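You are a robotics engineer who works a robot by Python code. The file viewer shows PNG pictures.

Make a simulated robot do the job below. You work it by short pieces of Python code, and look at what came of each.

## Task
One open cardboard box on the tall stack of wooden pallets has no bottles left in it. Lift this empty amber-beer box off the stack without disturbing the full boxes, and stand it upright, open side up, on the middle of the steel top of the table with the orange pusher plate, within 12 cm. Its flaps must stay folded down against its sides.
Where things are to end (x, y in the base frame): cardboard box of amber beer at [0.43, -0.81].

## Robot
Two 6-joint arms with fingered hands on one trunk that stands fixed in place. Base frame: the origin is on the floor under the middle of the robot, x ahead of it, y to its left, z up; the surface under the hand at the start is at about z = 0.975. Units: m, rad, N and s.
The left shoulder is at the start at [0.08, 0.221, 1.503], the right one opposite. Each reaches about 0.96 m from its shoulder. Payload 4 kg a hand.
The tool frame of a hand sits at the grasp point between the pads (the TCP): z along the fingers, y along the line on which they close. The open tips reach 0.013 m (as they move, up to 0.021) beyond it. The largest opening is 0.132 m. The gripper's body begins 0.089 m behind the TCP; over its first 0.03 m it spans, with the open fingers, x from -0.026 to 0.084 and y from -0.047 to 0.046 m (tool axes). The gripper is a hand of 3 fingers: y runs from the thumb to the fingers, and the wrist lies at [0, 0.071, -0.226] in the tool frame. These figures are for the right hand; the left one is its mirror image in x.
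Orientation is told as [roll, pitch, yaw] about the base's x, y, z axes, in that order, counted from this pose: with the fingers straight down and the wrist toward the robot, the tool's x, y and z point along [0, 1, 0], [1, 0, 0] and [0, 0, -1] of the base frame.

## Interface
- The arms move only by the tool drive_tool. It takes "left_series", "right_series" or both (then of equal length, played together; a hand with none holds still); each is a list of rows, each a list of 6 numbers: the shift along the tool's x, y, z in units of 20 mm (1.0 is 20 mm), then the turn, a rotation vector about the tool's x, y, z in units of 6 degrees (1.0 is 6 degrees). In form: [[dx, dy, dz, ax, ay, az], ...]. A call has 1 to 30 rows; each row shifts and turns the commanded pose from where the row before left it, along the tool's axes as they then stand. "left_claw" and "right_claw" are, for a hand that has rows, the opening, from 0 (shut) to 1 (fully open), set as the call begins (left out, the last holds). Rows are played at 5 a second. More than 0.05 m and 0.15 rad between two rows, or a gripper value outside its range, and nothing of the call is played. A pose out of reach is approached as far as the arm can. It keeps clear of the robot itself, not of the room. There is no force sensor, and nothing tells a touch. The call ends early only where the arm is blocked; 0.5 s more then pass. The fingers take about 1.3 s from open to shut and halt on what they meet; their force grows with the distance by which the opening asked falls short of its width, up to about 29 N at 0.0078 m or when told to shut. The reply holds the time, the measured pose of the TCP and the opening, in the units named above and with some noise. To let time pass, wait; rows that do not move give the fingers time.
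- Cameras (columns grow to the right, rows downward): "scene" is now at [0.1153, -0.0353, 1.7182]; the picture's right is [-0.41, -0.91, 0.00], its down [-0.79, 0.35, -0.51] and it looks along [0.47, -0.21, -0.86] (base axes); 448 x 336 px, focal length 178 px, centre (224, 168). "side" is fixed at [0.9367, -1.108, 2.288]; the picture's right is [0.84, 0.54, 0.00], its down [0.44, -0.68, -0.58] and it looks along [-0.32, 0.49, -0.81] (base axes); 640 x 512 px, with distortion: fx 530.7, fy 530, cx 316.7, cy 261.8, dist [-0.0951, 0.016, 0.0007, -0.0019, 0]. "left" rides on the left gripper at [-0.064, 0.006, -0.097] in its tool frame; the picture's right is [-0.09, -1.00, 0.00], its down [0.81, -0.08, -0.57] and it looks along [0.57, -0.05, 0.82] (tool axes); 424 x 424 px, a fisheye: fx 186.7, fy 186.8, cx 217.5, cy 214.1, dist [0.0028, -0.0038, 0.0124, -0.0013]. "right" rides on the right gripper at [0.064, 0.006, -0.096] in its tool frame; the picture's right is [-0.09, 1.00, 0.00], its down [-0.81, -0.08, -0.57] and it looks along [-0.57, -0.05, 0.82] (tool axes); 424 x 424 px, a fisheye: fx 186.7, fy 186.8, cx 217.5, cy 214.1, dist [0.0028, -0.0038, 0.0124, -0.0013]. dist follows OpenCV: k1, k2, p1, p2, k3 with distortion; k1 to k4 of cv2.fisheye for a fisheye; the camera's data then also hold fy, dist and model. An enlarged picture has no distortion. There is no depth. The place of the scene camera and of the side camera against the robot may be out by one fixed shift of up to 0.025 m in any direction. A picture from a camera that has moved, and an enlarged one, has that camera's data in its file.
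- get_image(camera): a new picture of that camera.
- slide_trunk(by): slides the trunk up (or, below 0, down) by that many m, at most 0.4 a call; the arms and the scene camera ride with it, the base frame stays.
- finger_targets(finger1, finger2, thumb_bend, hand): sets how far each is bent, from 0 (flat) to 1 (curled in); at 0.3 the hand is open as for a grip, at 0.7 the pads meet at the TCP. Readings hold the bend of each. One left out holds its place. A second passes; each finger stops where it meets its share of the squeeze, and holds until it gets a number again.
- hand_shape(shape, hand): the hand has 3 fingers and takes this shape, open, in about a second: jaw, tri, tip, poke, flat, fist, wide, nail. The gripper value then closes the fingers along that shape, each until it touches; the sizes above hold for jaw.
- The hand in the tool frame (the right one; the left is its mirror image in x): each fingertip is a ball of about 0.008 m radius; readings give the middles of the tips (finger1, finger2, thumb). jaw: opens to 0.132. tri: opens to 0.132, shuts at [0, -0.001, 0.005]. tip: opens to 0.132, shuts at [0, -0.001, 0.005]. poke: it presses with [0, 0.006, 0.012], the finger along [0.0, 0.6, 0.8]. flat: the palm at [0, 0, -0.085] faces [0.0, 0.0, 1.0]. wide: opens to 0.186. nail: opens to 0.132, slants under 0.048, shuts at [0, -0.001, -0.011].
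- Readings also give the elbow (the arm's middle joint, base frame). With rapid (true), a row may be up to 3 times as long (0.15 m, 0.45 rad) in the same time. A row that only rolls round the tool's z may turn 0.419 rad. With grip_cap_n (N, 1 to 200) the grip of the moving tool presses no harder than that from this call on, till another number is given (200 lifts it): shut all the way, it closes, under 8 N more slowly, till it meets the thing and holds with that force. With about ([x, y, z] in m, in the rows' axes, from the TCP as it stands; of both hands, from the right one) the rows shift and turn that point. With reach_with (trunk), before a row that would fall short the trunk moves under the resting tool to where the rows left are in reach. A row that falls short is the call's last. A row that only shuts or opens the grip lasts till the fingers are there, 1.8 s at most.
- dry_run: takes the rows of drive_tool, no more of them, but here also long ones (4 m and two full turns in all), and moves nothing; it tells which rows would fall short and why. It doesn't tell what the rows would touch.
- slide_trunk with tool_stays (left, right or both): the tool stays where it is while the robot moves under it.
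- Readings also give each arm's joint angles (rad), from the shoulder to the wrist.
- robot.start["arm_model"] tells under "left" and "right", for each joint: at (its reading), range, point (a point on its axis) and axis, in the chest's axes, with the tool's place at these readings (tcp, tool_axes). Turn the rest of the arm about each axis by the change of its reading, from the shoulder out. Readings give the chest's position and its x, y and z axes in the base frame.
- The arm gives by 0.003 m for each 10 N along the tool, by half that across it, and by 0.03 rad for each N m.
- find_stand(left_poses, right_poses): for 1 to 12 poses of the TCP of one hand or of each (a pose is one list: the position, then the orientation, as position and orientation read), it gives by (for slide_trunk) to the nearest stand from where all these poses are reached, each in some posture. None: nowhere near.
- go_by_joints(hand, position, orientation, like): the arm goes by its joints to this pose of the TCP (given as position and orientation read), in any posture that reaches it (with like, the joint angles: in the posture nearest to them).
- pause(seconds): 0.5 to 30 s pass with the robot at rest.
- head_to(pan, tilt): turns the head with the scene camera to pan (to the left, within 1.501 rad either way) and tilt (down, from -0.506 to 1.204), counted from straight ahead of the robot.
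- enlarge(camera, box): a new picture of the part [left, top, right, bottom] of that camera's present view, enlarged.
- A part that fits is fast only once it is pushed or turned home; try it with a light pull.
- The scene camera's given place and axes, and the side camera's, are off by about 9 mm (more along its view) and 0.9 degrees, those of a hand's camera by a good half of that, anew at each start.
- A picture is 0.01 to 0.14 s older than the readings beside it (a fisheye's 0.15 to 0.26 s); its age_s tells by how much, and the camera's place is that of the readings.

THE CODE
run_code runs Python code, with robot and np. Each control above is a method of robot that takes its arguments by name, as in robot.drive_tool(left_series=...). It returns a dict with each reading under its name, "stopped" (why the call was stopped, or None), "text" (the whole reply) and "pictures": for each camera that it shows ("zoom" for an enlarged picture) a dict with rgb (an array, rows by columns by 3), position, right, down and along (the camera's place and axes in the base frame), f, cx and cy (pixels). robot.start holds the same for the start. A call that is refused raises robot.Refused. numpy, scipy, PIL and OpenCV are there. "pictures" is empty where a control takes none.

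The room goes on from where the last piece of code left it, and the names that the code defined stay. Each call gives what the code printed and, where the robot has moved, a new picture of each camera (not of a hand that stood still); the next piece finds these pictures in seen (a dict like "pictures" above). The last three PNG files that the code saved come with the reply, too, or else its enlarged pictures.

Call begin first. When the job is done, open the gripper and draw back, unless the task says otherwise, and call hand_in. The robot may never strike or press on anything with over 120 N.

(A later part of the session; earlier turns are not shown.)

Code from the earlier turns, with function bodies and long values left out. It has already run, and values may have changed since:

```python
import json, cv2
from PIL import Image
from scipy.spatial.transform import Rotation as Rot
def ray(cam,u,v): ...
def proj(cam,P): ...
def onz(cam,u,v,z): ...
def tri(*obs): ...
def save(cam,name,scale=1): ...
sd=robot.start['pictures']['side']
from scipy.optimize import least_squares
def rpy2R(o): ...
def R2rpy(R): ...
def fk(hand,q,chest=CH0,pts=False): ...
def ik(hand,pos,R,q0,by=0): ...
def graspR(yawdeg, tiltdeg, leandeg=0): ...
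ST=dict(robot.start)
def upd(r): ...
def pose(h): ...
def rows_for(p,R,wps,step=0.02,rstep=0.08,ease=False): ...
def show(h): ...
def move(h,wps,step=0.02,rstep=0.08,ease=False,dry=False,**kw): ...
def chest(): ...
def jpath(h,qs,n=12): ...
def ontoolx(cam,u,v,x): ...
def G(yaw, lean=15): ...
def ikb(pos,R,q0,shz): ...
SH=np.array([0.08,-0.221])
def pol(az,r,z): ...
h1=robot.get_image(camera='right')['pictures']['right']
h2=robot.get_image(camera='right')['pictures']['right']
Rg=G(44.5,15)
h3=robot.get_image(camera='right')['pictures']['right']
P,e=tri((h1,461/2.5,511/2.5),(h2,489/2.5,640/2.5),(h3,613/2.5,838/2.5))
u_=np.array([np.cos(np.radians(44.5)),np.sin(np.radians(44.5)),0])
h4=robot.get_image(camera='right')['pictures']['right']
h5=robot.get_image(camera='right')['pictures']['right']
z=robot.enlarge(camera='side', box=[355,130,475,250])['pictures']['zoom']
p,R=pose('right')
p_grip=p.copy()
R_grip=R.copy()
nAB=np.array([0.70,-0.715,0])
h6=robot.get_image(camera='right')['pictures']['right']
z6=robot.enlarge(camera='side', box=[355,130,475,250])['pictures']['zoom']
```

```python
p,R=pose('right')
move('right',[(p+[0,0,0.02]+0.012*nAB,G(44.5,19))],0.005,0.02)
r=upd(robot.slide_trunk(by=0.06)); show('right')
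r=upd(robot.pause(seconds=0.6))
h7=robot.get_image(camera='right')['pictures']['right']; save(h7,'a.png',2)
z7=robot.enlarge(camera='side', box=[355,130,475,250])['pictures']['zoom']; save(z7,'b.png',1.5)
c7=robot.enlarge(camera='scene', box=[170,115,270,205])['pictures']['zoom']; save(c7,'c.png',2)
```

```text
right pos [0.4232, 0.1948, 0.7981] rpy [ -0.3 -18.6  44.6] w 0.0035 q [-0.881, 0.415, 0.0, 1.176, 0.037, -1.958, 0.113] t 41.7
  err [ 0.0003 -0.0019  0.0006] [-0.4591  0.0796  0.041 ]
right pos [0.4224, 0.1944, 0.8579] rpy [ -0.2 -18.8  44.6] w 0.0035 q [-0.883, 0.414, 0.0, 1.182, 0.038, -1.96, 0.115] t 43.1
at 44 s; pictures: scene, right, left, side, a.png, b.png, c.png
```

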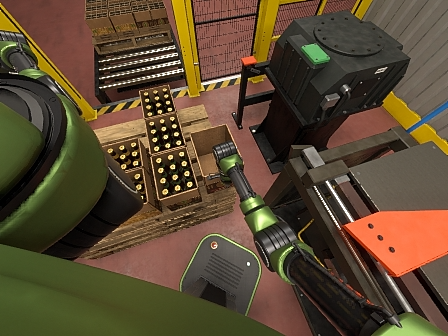

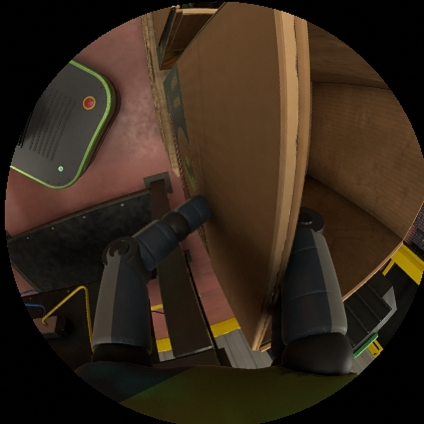

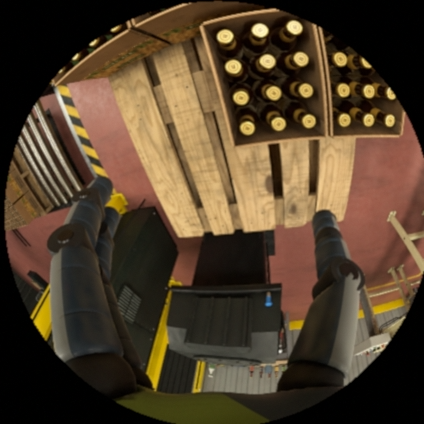

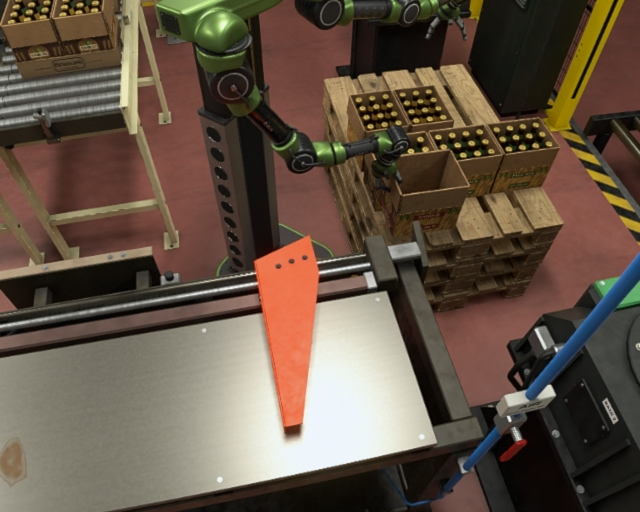

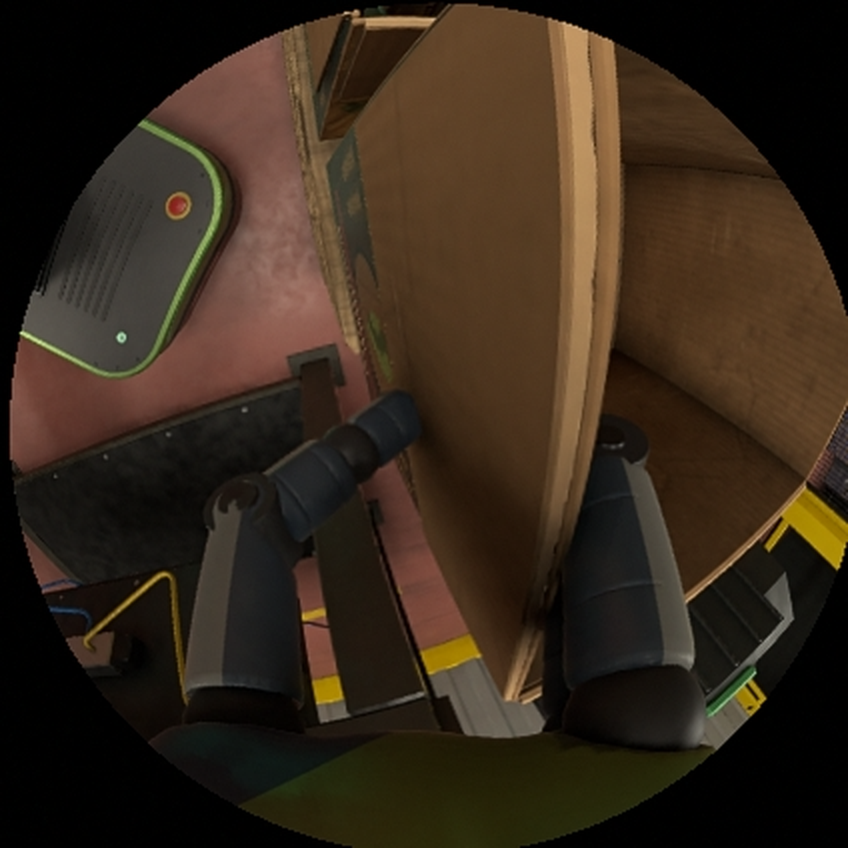

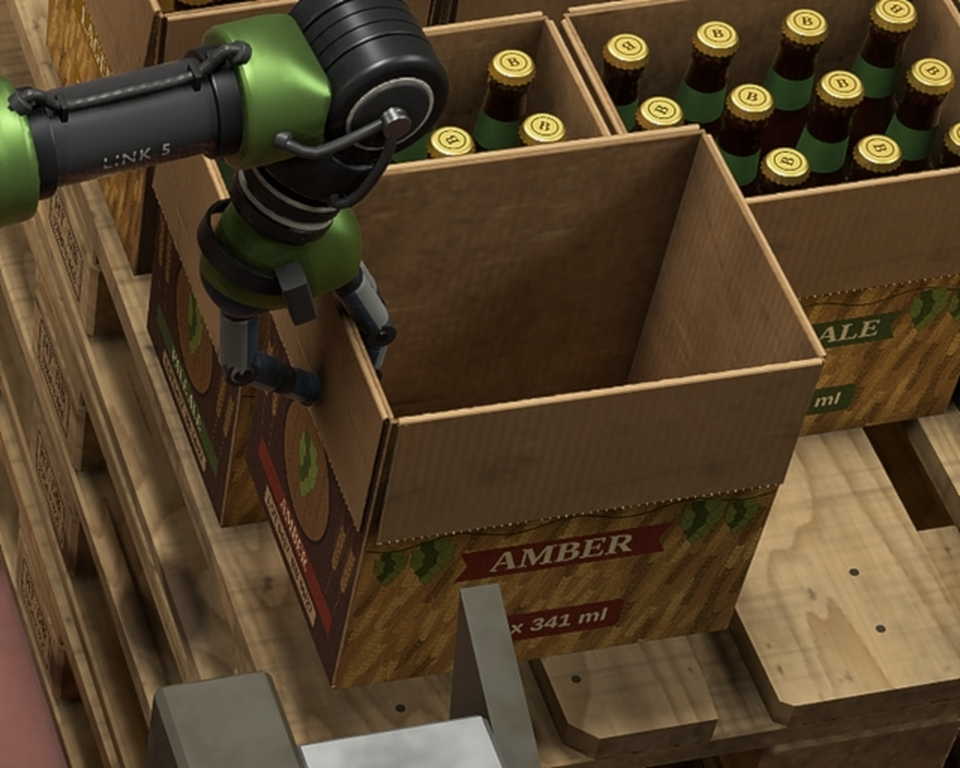

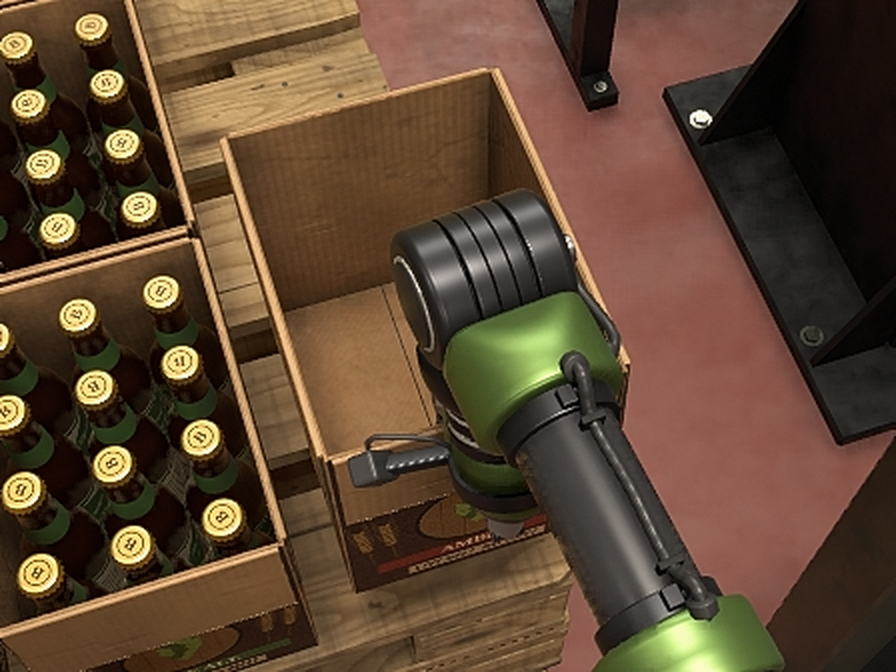

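```python
pre={'B':(352,514),'A':(762,449),'D':(654,228)}; now={'B':(391,420),'A':(822,357),'D':(702,130)}
P0={k:onz(z7,u/1.5,v/1.5,0.813) for k,(u,v) in pre.items()}
print(P0)
p,R=pose('right')
off=P0['B']-np.array([0.4712,0.1474,0.813])
def res(x):
    out=[]
    for k in pre:
        L=R_grip.T@(P0[k]-off-p_grip); L=Rot.from_rotvec(x[:3]).as_matrix()@(L-[0,0,0.005])+[0,0,0.005]
        out+=list(proj(z7,p+R@L+off)[0]*1.5-now[k])
    return np.array(out)
s=least_squares(res,np.zeros(3)); print(np.degrees(s.x),s.fun)
Rin=Rot.from_rotvec(s.x).as_matrix()
# box corners in tool frame
u_=np.array([np.cos(np.radians(44.5)),np.sin(np.radians(44.5)),0]); v_=np.array([-u_[1],u_[0],0])
B0=np.array([0.4712,0.1474,0.813])-0.001*u_
BOX=np.array([B0+a*0.252*u_+b*0.195*v_-np.array([0,0,c*0.232]) for c in (0,1) for a,b in ((0,0),(1,0),(1,1),(0,1))])
BOXT=(Rin@((R_grip.T@(BOX-p_grip).T).T-[0,0,0.005]).T).T+[0,0,0.005]
def boxat(p,R): return p+(R@BOXT.T).T
print(boxat(p,R))
r=upd(robot.slide_trunk(by=0.125)); show('right'); print(ST['trunk travel left (down, up)'],ST['chest position'])
```

```text
{'B': array([0.4826, 0.1385, 0.813 ]), 'A': array([0.664 , 0.3159, 0.813 ]), 'D': array([0.5311, 0.4522, 0.813 ])}
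[ 4.4571 -0.4531 -0.3891] [ 3.0367 -0.0183  2.0817 -1.3805  3.2393 -0.0247]
[[0.4918 0.1276 0.9232]
 [0.6707 0.3051 0.9197]
 [0.5333 0.4435 0.9187]
 [0.3545 0.266  0.9221]
 [0.4905 0.1244 0.6913]
 [0.6693 0.3019 0.6878]
 [0.532  0.4403 0.6867]
 [0.3531 0.2628 0.6902]]
right pos [0.4235, 0.1944, 0.9813] rpy [ -0.2 -18.8  44.6] w 0.0034 q [-0.881, 0.414, 0.0, 1.182, 0.038, -1.958, 0.113] t 45.8
[-0.831, 0.009] [0.0046, 0.006, 1.5784]
at 46 s; pictures: scene, right, left, side
```

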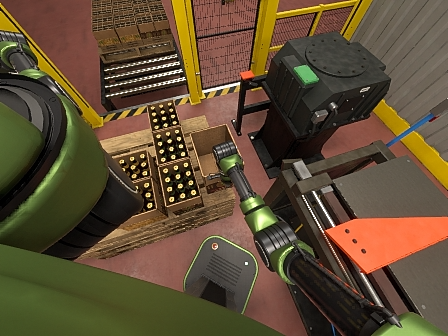

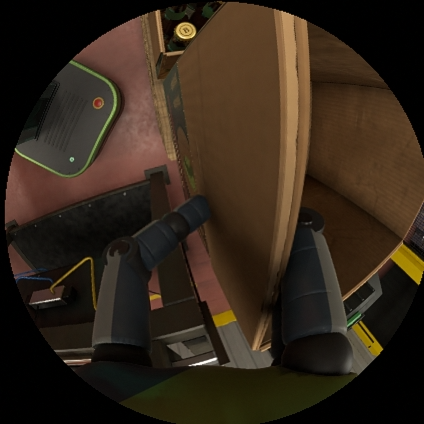

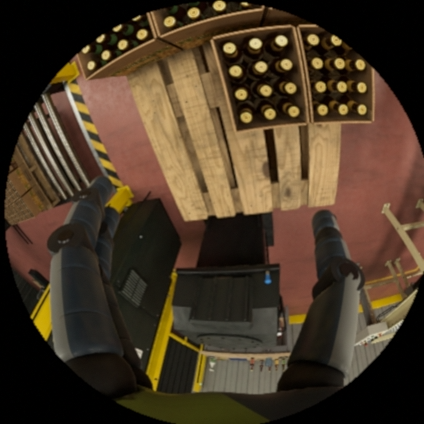

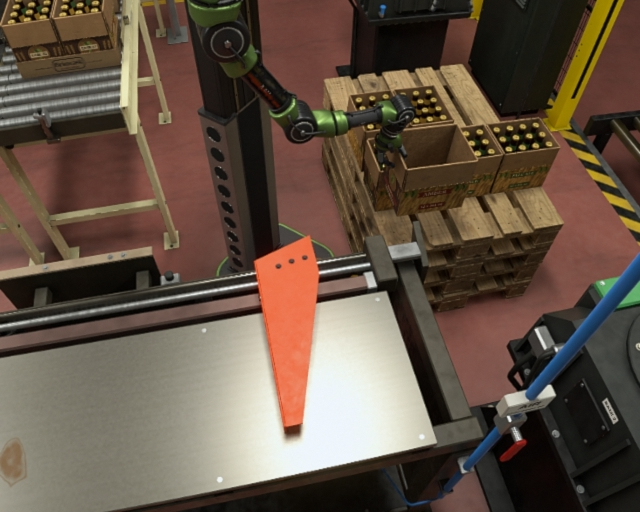

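```python
r=upd(robot.head_to(pan=-0.9,tilt=0.95))
s8=robot.get_image(camera='scene')['pictures']['scene']; save(s8,'a.png',3)
zt=robot.enlarge(camera='side', box=[300,200,450,320])['pictures']['zoom']; save(zt,'b.png',1.5)
```

```text
at 48 s; pictures: scene, side, a.png, b.png
```

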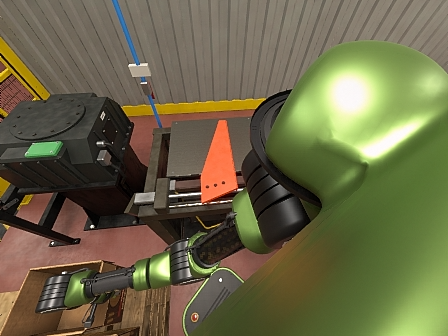

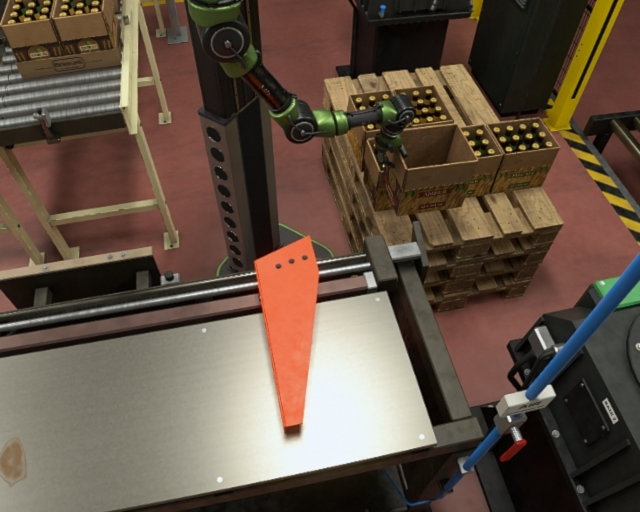

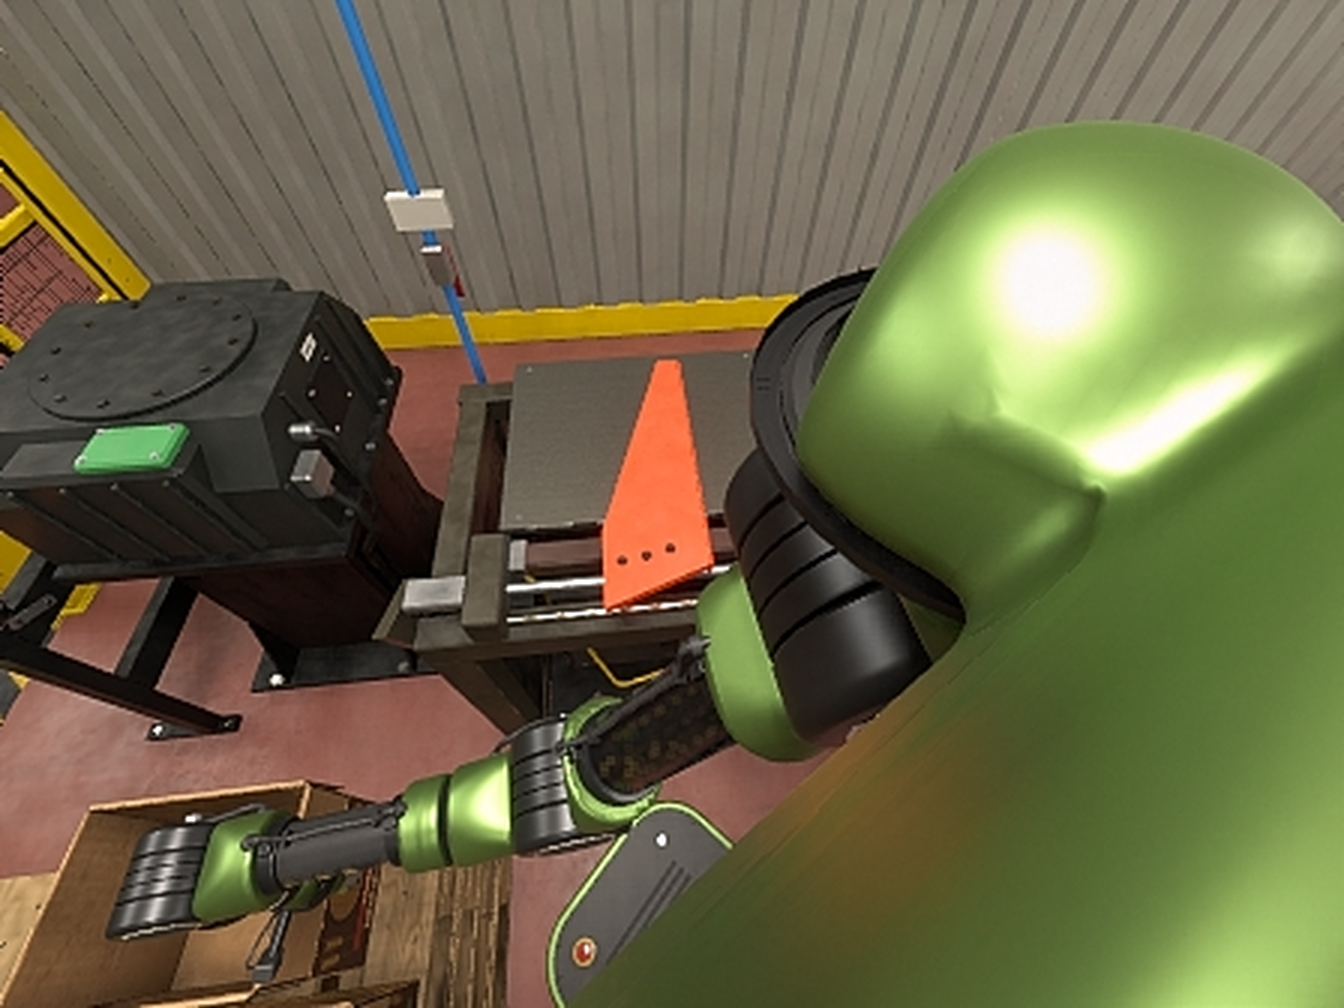

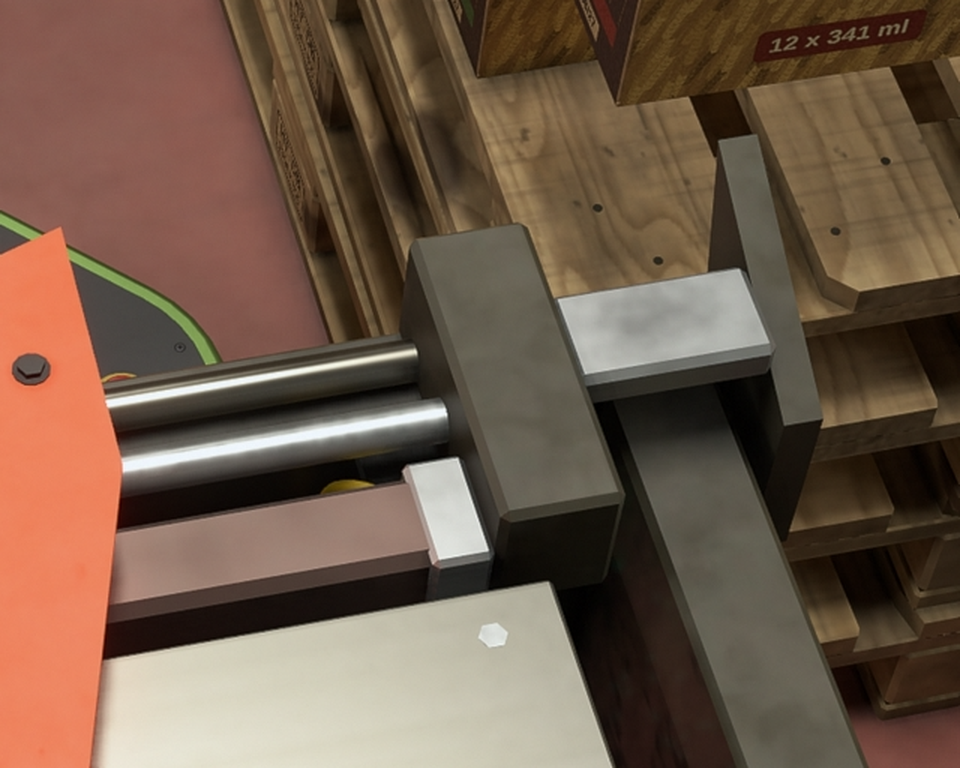

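```python
for n,a,b in [('block1',(523,226),(463,626)),('block2',(414,240),(501,623)),('block3',(618,495),(472,537)),('plate',(757,137),(374,637)),('silver',(741,270),(403,609))]:
    print(n,tri((zt,a[0]/1.5,a[1]/1.5),(s8,b[0]/3,b[1]/3)))
for n,a,b in [('ptipL',(568,854),(678,361)),('ptipR',(605,848),(657,361)),('pbaseL',(510,522),(714,565))]:
    print(n,tri((sd,a[0]/2,a[1]/2),(s8,b[0]/3,b[1]/3)))
print('AIR',tri((sd,1052/2,810/2),(s8,419/3,210/3)))
L=19.5
p,R=pose('right')
WP=[(np.array([0.455,0.245,1.04]),44.5),(pol(52,0.65,1.09),35),(pol(54,0.675,1.15),18),(pol(54,0.68,1.21),-3),(pol(52,0.68,1.265),-28)]
q=np.array(ST['right_joint angles']); pp,yy=p,44.5
ne=np.array([-0.697,0.717,0]); E0=np.array([0.6255,-0.0376,0])
for p1,y1 in WP+[(pol(25,0.675,1.27),-60),(pol(0,0.67,1.27),-87),(pol(-25,0.67,1.27),-112),(np.array([0.506,-0.736,1.27]),-135.8),(np.array([0.506,-0.736,1.143]),-135.8)]:
    for s_ in (0.5,1):
        pi=pp+(p1-pp)*s_; yi=yy+(y1-yy)*s_
        q,e=ikb(pi,G(yi,L),q,1.58); bx=boxat(pi,G(yi,L))
        print(pi,round(yi),q,round(e,4),'zmin',round(bx[:,2].min(),3),'edge',round(((bx-E0)@ne).min(),3))
    pp,yy=p1,y1
print(bx.mean(0))
```

```text
block1 (array([ 0.556 , -0.1309,  0.9999]), [0.004465530134688531, 0.004465530134688408])
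block2 (array([ 0.5144, -0.1701,  1.0005]), [0.0020546193453286764, 0.0020546193453287744])
block3 (array([ 0.6713, -0.2479,  1.0045]), [0.006723065975496782, 0.006723065975496933])
plate (array([ 0.6329, -0.0349,  1.0226]), [0.0060235699787699395, 0.00602356997876982])
silver (array([ 0.6574, -0.0908,  0.9939]), [0.006504367684142836, 0.006504367684142713])
ptipL (array([ 0.653 , -0.8048,  1.0455]), [0.0025513533498387505, 0.0025513533498386773])
ptipR (array([ 0.6866, -0.7751,  1.0473]), [0.0031213039293985327, 0.003121303929398601])
pbaseL (array([ 0.3009, -0.4478,  1.038 ]), [0.0011178141153315722, 0.0011178141153315058])
AIR (array([ 1.0876, -0.5814,  1.3131]), [0.0068317579668216635, 0.00683175796682181])
[0.4392 0.2198 1.0108] 44 [-0.8898  0.5109  0.      1.0992  0.0429 -1.9653  0.1225] 0.0 zmin 0.843 edge 0.217
[0.455 0.245 1.04 ] 44 [-0.8959  0.609   0.      1.0201  0.0456 -1.984   0.13  ] 0.0 zmin 0.872 edge 0.224
[0.4676 0.2681 1.065 ] 40 [-0.9046  0.704   0.      0.9262  0.08   -1.9794  0.2296] 0.0 zmin 0.897 edge 0.214
[0.4802 0.2912 1.09  ] 35 [-0.9125  0.8116  0.      0.8021  0.1125 -1.9542  0.3257] 0.0 zmin 0.922 edge 0.202
[0.4785 0.3081 1.12  ] 26 [-0.9322  0.867   0.      0.7849  0.1729 -1.9682  0.5112] 0.0 zmin 0.952 edge 0.182
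[0.4768 0.3251 1.15  ] 18 [-0.951   0.932   0.      0.7472  0.2273 -1.9618  0.6938] 0.0 zmin 0.982 edge 0.165
[0.4782 0.3271 1.18  ] 8 [-0.9527  0.9545  0.      0.7906  0.2833 -1.9792  0.9042] 0.0 zmin 1.012 edge 0.135
[0.4797 0.3291 1.21  ] -3 [-0.9541  0.9854  0.      0.8174  0.3284 -1.9796  1.1111] 0.0 zmin 1.042 edge 0.113
[0.4892 0.322  1.2375] -16 [-0.9378  1.0106  0.      0.8482  0.3628 -1.966   1.3312] 0.0 zmin 1.07 edge 0.085
[0.4986 0.3148 1.265 ] -28 [-0.921   1.0425  0.      0.8655  0.3801 -1.9422  1.5429] 0.0 zmin 1.097 edge 0.07
[0.5952 0.1896 1.2675] -44 [-0.6866  0.9653  0.      1.0287  0.3938 -2.0061  1.6202] 0.0 zmin 1.1 edge -0.073
[0.6918 0.0643 1.27  ] -60 [-0.4496  1.0291  0.      0.9076  0.3837 -1.9383  1.6358] 0.0 zmin 1.102 edge -0.243
[ 0.7209 -0.0784  1.27  ] -74 [-0.2325  0.9617  0.      1.0436  0.3939 -1.9953  1.6811] 0.0 zmin 1.102 edge -0.366
[ 0.75  -0.221  1.27 ] -87 [-0.013   1.0104  0.      0.9456  0.3854 -1.944   1.6756] 0.0 zmin 1.102 edge -0.474
[ 0.7186 -0.3626  1.27  ] -100 [ 0.205   0.9538  0.      1.0595  0.3946 -1.997   1.6993] 0.0 zmin 1.102 edge -0.528
[ 0.6872 -0.5042  1.27  ] -112 [ 0.4237  1.0104  0.      0.9454  0.3854 -1.944   1.6752] 0.0 zmin 1.102 edge -0.571
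[ 0.5966 -0.6201  1.27  ] -124 [ 0.645   0.9493  0.      1.0685  0.396  -2.0061  1.6883] 0.0 zmin 1.102 edge -0.547
[ 0.506 -0.736  1.27 ] -136 [ 0.8675  1.0039  0.      0.9587  0.3874 -1.9602  1.6517] 0.0 zmin 1.102 edge -0.517
[ 0.506  -0.736   1.2065] -136 [ 0.8675  0.9488  0.      0.8792  0.3705 -1.8351  1.5992] 0.0 zmin 1.039 edge -0.517
[ 0.506 -0.736  1.143] -136 [ 0.8675  0.9298  0.      0.7311  0.3592 -1.6789  1.5386] 0.0 zmin 0.975 edge -0.517
[ 0.4155 -0.8257  1.0915]
at 48 s; pictures: none, as the robot has not moved
```

```python
g=tri((sd,1191/2,568/2),(s8,78/3,468/3)); print('green',g,np.linalg.norm(g[0][:2]-SH))
g=tri((sd,1075/2,668/2),(s8,300/3,455/3)); print('valve',g,np.linalg.norm(g[0][:2]-SH))
r=upd(robot.head_to(pan=0.3,tilt=0.9))
wps=[(p1,G(y1,L)) for p1,y1 in WP]
move('right',wps,dry=True)
print(len(rows_for(*pose('right'),wps,0.016,0.06)))
move('right',wps,0.016,0.06)
r=upd(robot.pause(seconds=0.5)); print(boxat(*pose('right')))
```

```text
green (array([1.1933, 0.0588, 1.0762]), [0.06004359141828641, 0.060043591418286475]) 1.1478987534475147
valve (array([ 1.0992, -0.1718,  0.9801]), [0.020250380876224394, 0.020250380876224702]) 1.020387541514765
every row is in reach
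right fingertips at the last pose, as now bent (base frame): [[0.512, 0.32, 1.265], [0.501, 0.298, 1.265], [0.492, 0.317, 1.261]]
31
right pos [0.4979, 0.3131, 1.2659] rpy [  0.5 -19.3 -28.1] w 0.0034 q [-0.918, 1.007, 0.0, 0.956, 0.389, -1.983, 1.557] t 57.3
  err [-0.0007 -0.0017  0.0009] [ 0.5462 -0.0092  0.0961]
[[0.4542 0.2267 1.3302]
 [0.6771 0.1091 1.33  ]
 [0.768  0.2816 1.3311]
 [0.5452 0.3992 1.3313]
 [0.4546 0.2279 1.0982]
 [0.6775 0.1104 1.098 ]
 [0.7685 0.2828 1.0991]
 [0.5456 0.4004 1.0993]]
at 58 s; pictures: scene, right, side
```

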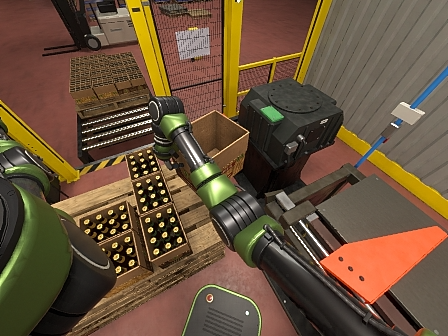

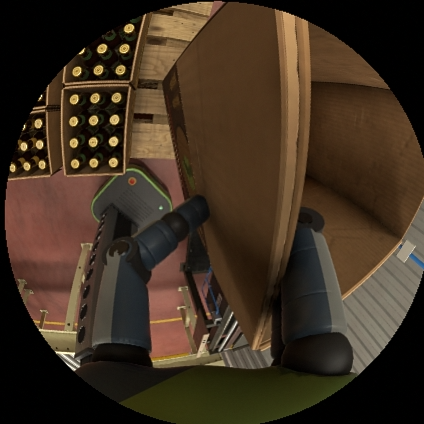

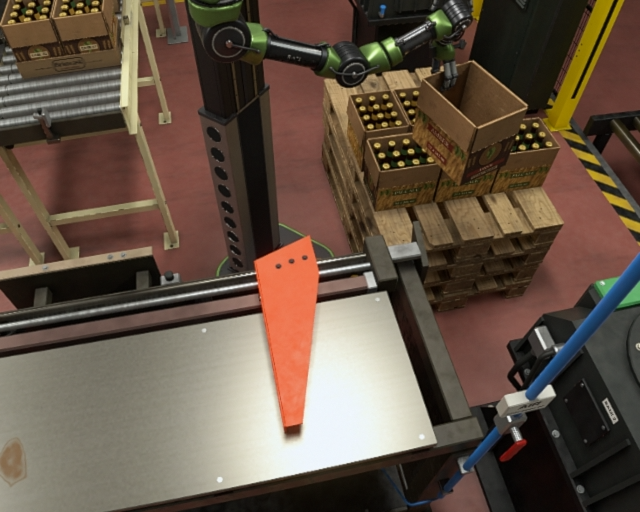

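```python
def arc(a0,a1,r0,r1,y0,y1,z0,z1,n=30):
    out=[]
    for i in range(1,n+1):
        s=i/n; s=s*s*(3-2*s)
        out.append((pol(a0+(a1-a0)*s,r0+(r1-r0)*s,z0+(z1-z0)*s),G(y0+(y1-y0)*s,L)))
    return out
r=upd(robot.head_to(pan=-0.3,tilt=0.9))
wps=arc(52,5,0.678,0.678,-28,-81,1.266,1.278)
move('right',wps,0.04,0.1,dry=True)
move('right',wps,0.04,0.1)
r=upd(robot.pause(seconds=0.5))
zq=robot.enlarge(camera='side', box=[330,130,580,380])['pictures']['zoom']
im=zq['rgb'].copy()
for u,v in proj(zq,boxat(*pose('right'))): cv2.circle(im,(int(u),int(v)),4,(0,255,0),1)
Image.fromarray(im).resize((960,768)).save('a.png')
```

```text
every row is in reach
right fingertips at the last pose, as now bent (base frame): [[0.766, -0.17, 1.277], [0.742, -0.174, 1.278], [0.752, -0.155, 1.274]]
right pos [0.7512, -0.1642, 1.2795] rpy [ -0.2 -19.7 -81.1] w 0.0031 q [-0.094, 1.023, 0.0, 0.962, 0.389, -1.976, 1.665] t 65.7
  err [-0.0042 -0.0023  0.0015] [-0.2324  0.1273 -0.1312]
at 66 s; pictures: scene, right, side, a.png
```

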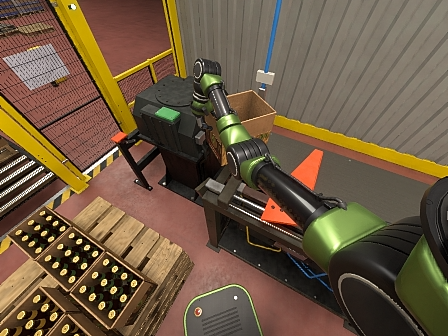

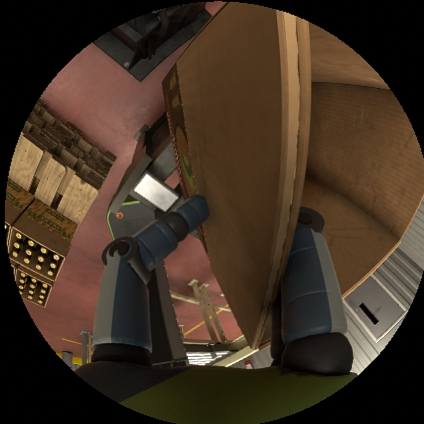

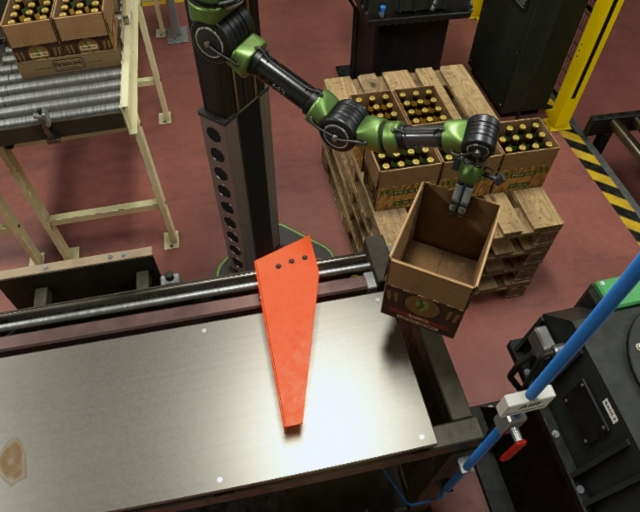

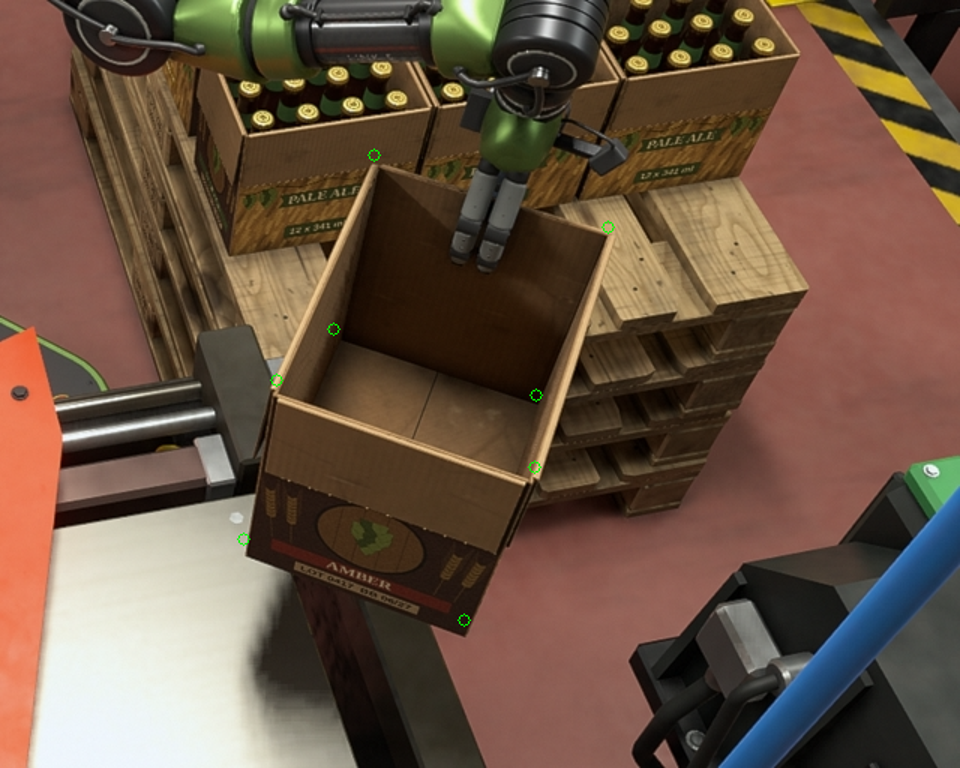

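```python
r=upd(robot.head_to(pan=-1.0,tilt=0.8))
s9=robot.get_image(camera='scene')['pictures']['scene']; save(s9,'b.png',3)
wps=arc(5,-50.4,0.675,0.669,-81,-135.8,1.278,1.272)
move('right',wps,0.04,0.1,dry=True)
move('right',wps,0.04,0.1)
r=upd(robot.pause(seconds=0.5)); print(boxat(*pose('right')), boxat(*pose('right')).mean(0))
zq=robot.enlarge(camera='side', box=[90,240,360,480])['pictures']['zoom']
im=zq['rgb'].copy()
for u,v in proj(zq,boxat(*pose('right'))): cv2.circle(im,(int(u),int(v)),4,(0,255,0),1)
Image.fromarray(im).resize((960,768)).save('a.png')
```

```text
every row is in reach
right fingertips at the last pose, as now bent (base frame): [[0.508, -0.749, 1.27], [0.491, -0.732, 1.27], [0.512, -0.729, 1.266]]
right pos [0.5079, -0.7345, 1.2725] rpy [   0.1  -19.5 -135.8] w 0.0031 q [0.869, 1.002, 0.0, 0.979, 0.391, -1.976, 1.658] t 74.7
  err [0.0015 0.002  0.0005] [-0.0651 -0.0105  0.0281]
[[ 0.4393 -0.6665  1.3374]
 [ 0.2594 -0.843   1.3372]
 [ 0.3959 -0.9822  1.3368]
 [ 0.5758 -0.8058  1.337 ]
 [ 0.4391 -0.6661  1.1054]
 [ 0.2592 -0.8425  1.1052]
 [ 0.3957 -0.9818  1.1048]
 [ 0.5757 -0.8053  1.105 ]] [ 0.4175 -0.8241  1.2211]
at 75 s; pictures: scene, right, side, b.png, a.png
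```

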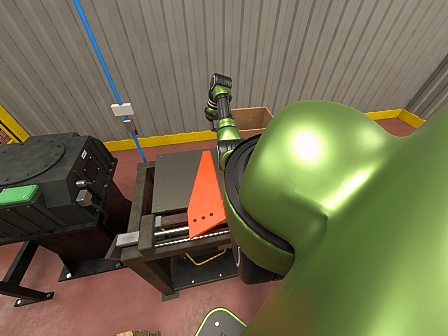

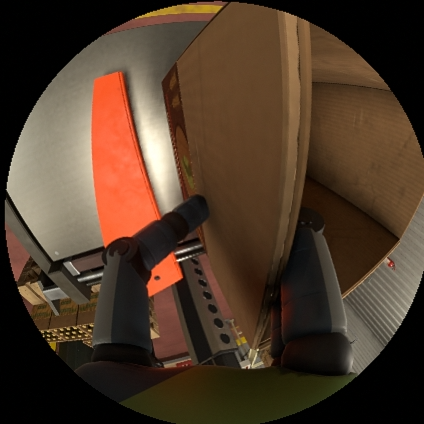

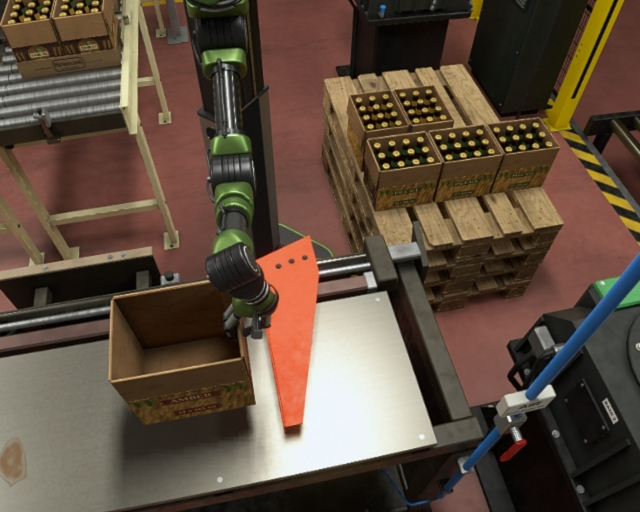

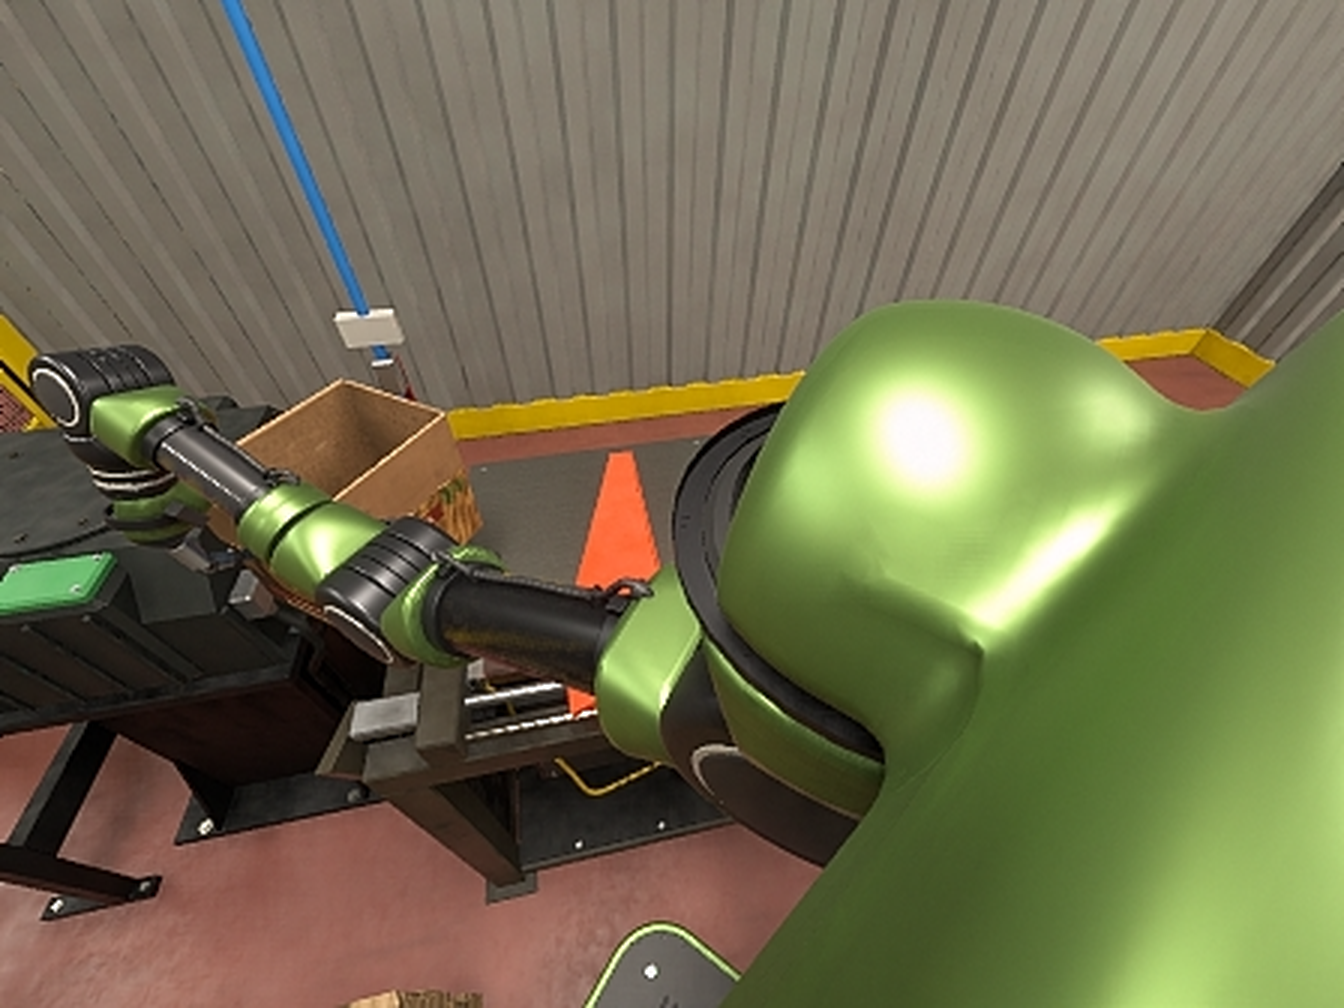

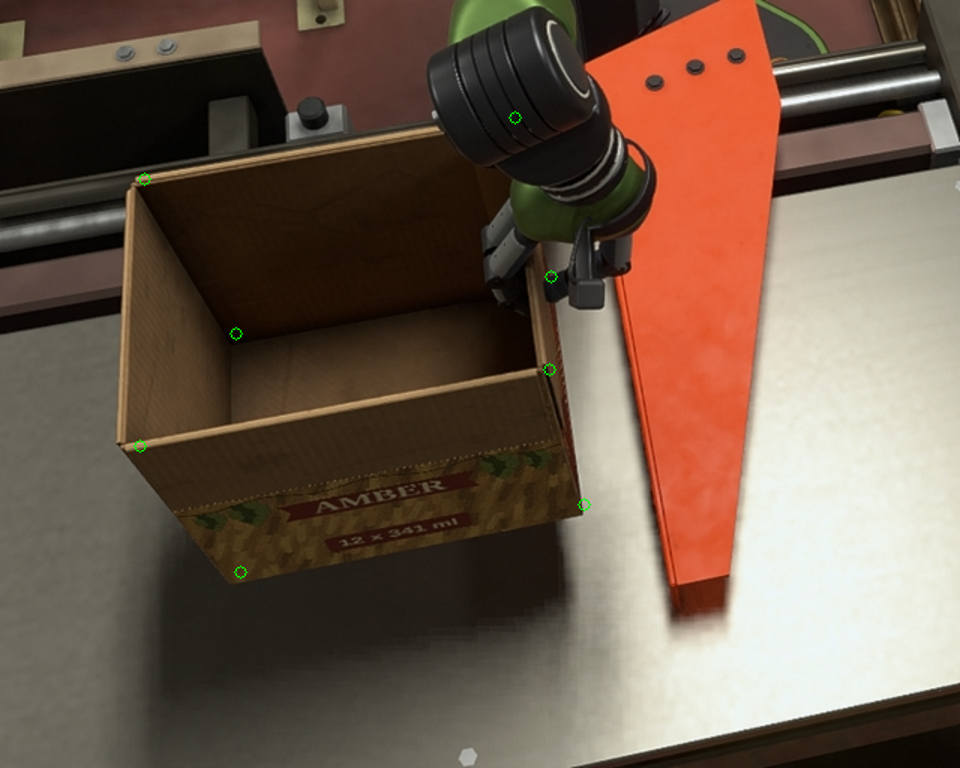

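```python
p,R=pose('right')
move('right',[(np.array([0.507,-0.735,1.168]),G(-135.8,L))],0.012,ease=True)
r=upd(robot.pause(seconds=0.5)); print(boxat(*pose('right')))
h10=robot.get_image(camera='right')['pictures']['right']
Image.fromarray(np.hstack([h7['rgb'],h10['rgb']])).resize((1696,848),Image.LANCZOS).save('b.png')
zq=robot.enlarge(camera='side', box=[100,280,320,460])['pictures']['zoom']
im=cv2.resize(zq['rgb'],None,fx=2,fy=2,interpolation=cv2.INTER_CUBIC)
for u,v in proj(zq,boxat(*pose('right')))*2: cv2.circle(im,(int(u),int(v)),4,(0,255,0),1)
Image.fromarray(im).save('a.png')
```

```text
right pos [0.5056, -0.7351, 1.1685] rpy [   0.1  -19.5 -135.8] w 0.0031 q [0.869, 0.92, 0.0, 0.833, 0.365, -1.763, 1.569] t 78.4
  err [-0.0014 -0.0001  0.0005] [-0.0651 -0.0105  0.0281]
[[ 0.437  -0.6673  1.2333]
 [ 0.2571 -0.8438  1.2331]
 [ 0.3936 -0.983   1.2327]
 [ 0.5735 -0.8066  1.2329]
 [ 0.4368 -0.6669  1.0013]
 [ 0.2569 -0.8433  1.0011]
 [ 0.3934 -0.9826  1.0007]
 [ 0.5734 -0.8061  1.0009]]
at 79 s; pictures: scene, right, side, b.png, a.png
```

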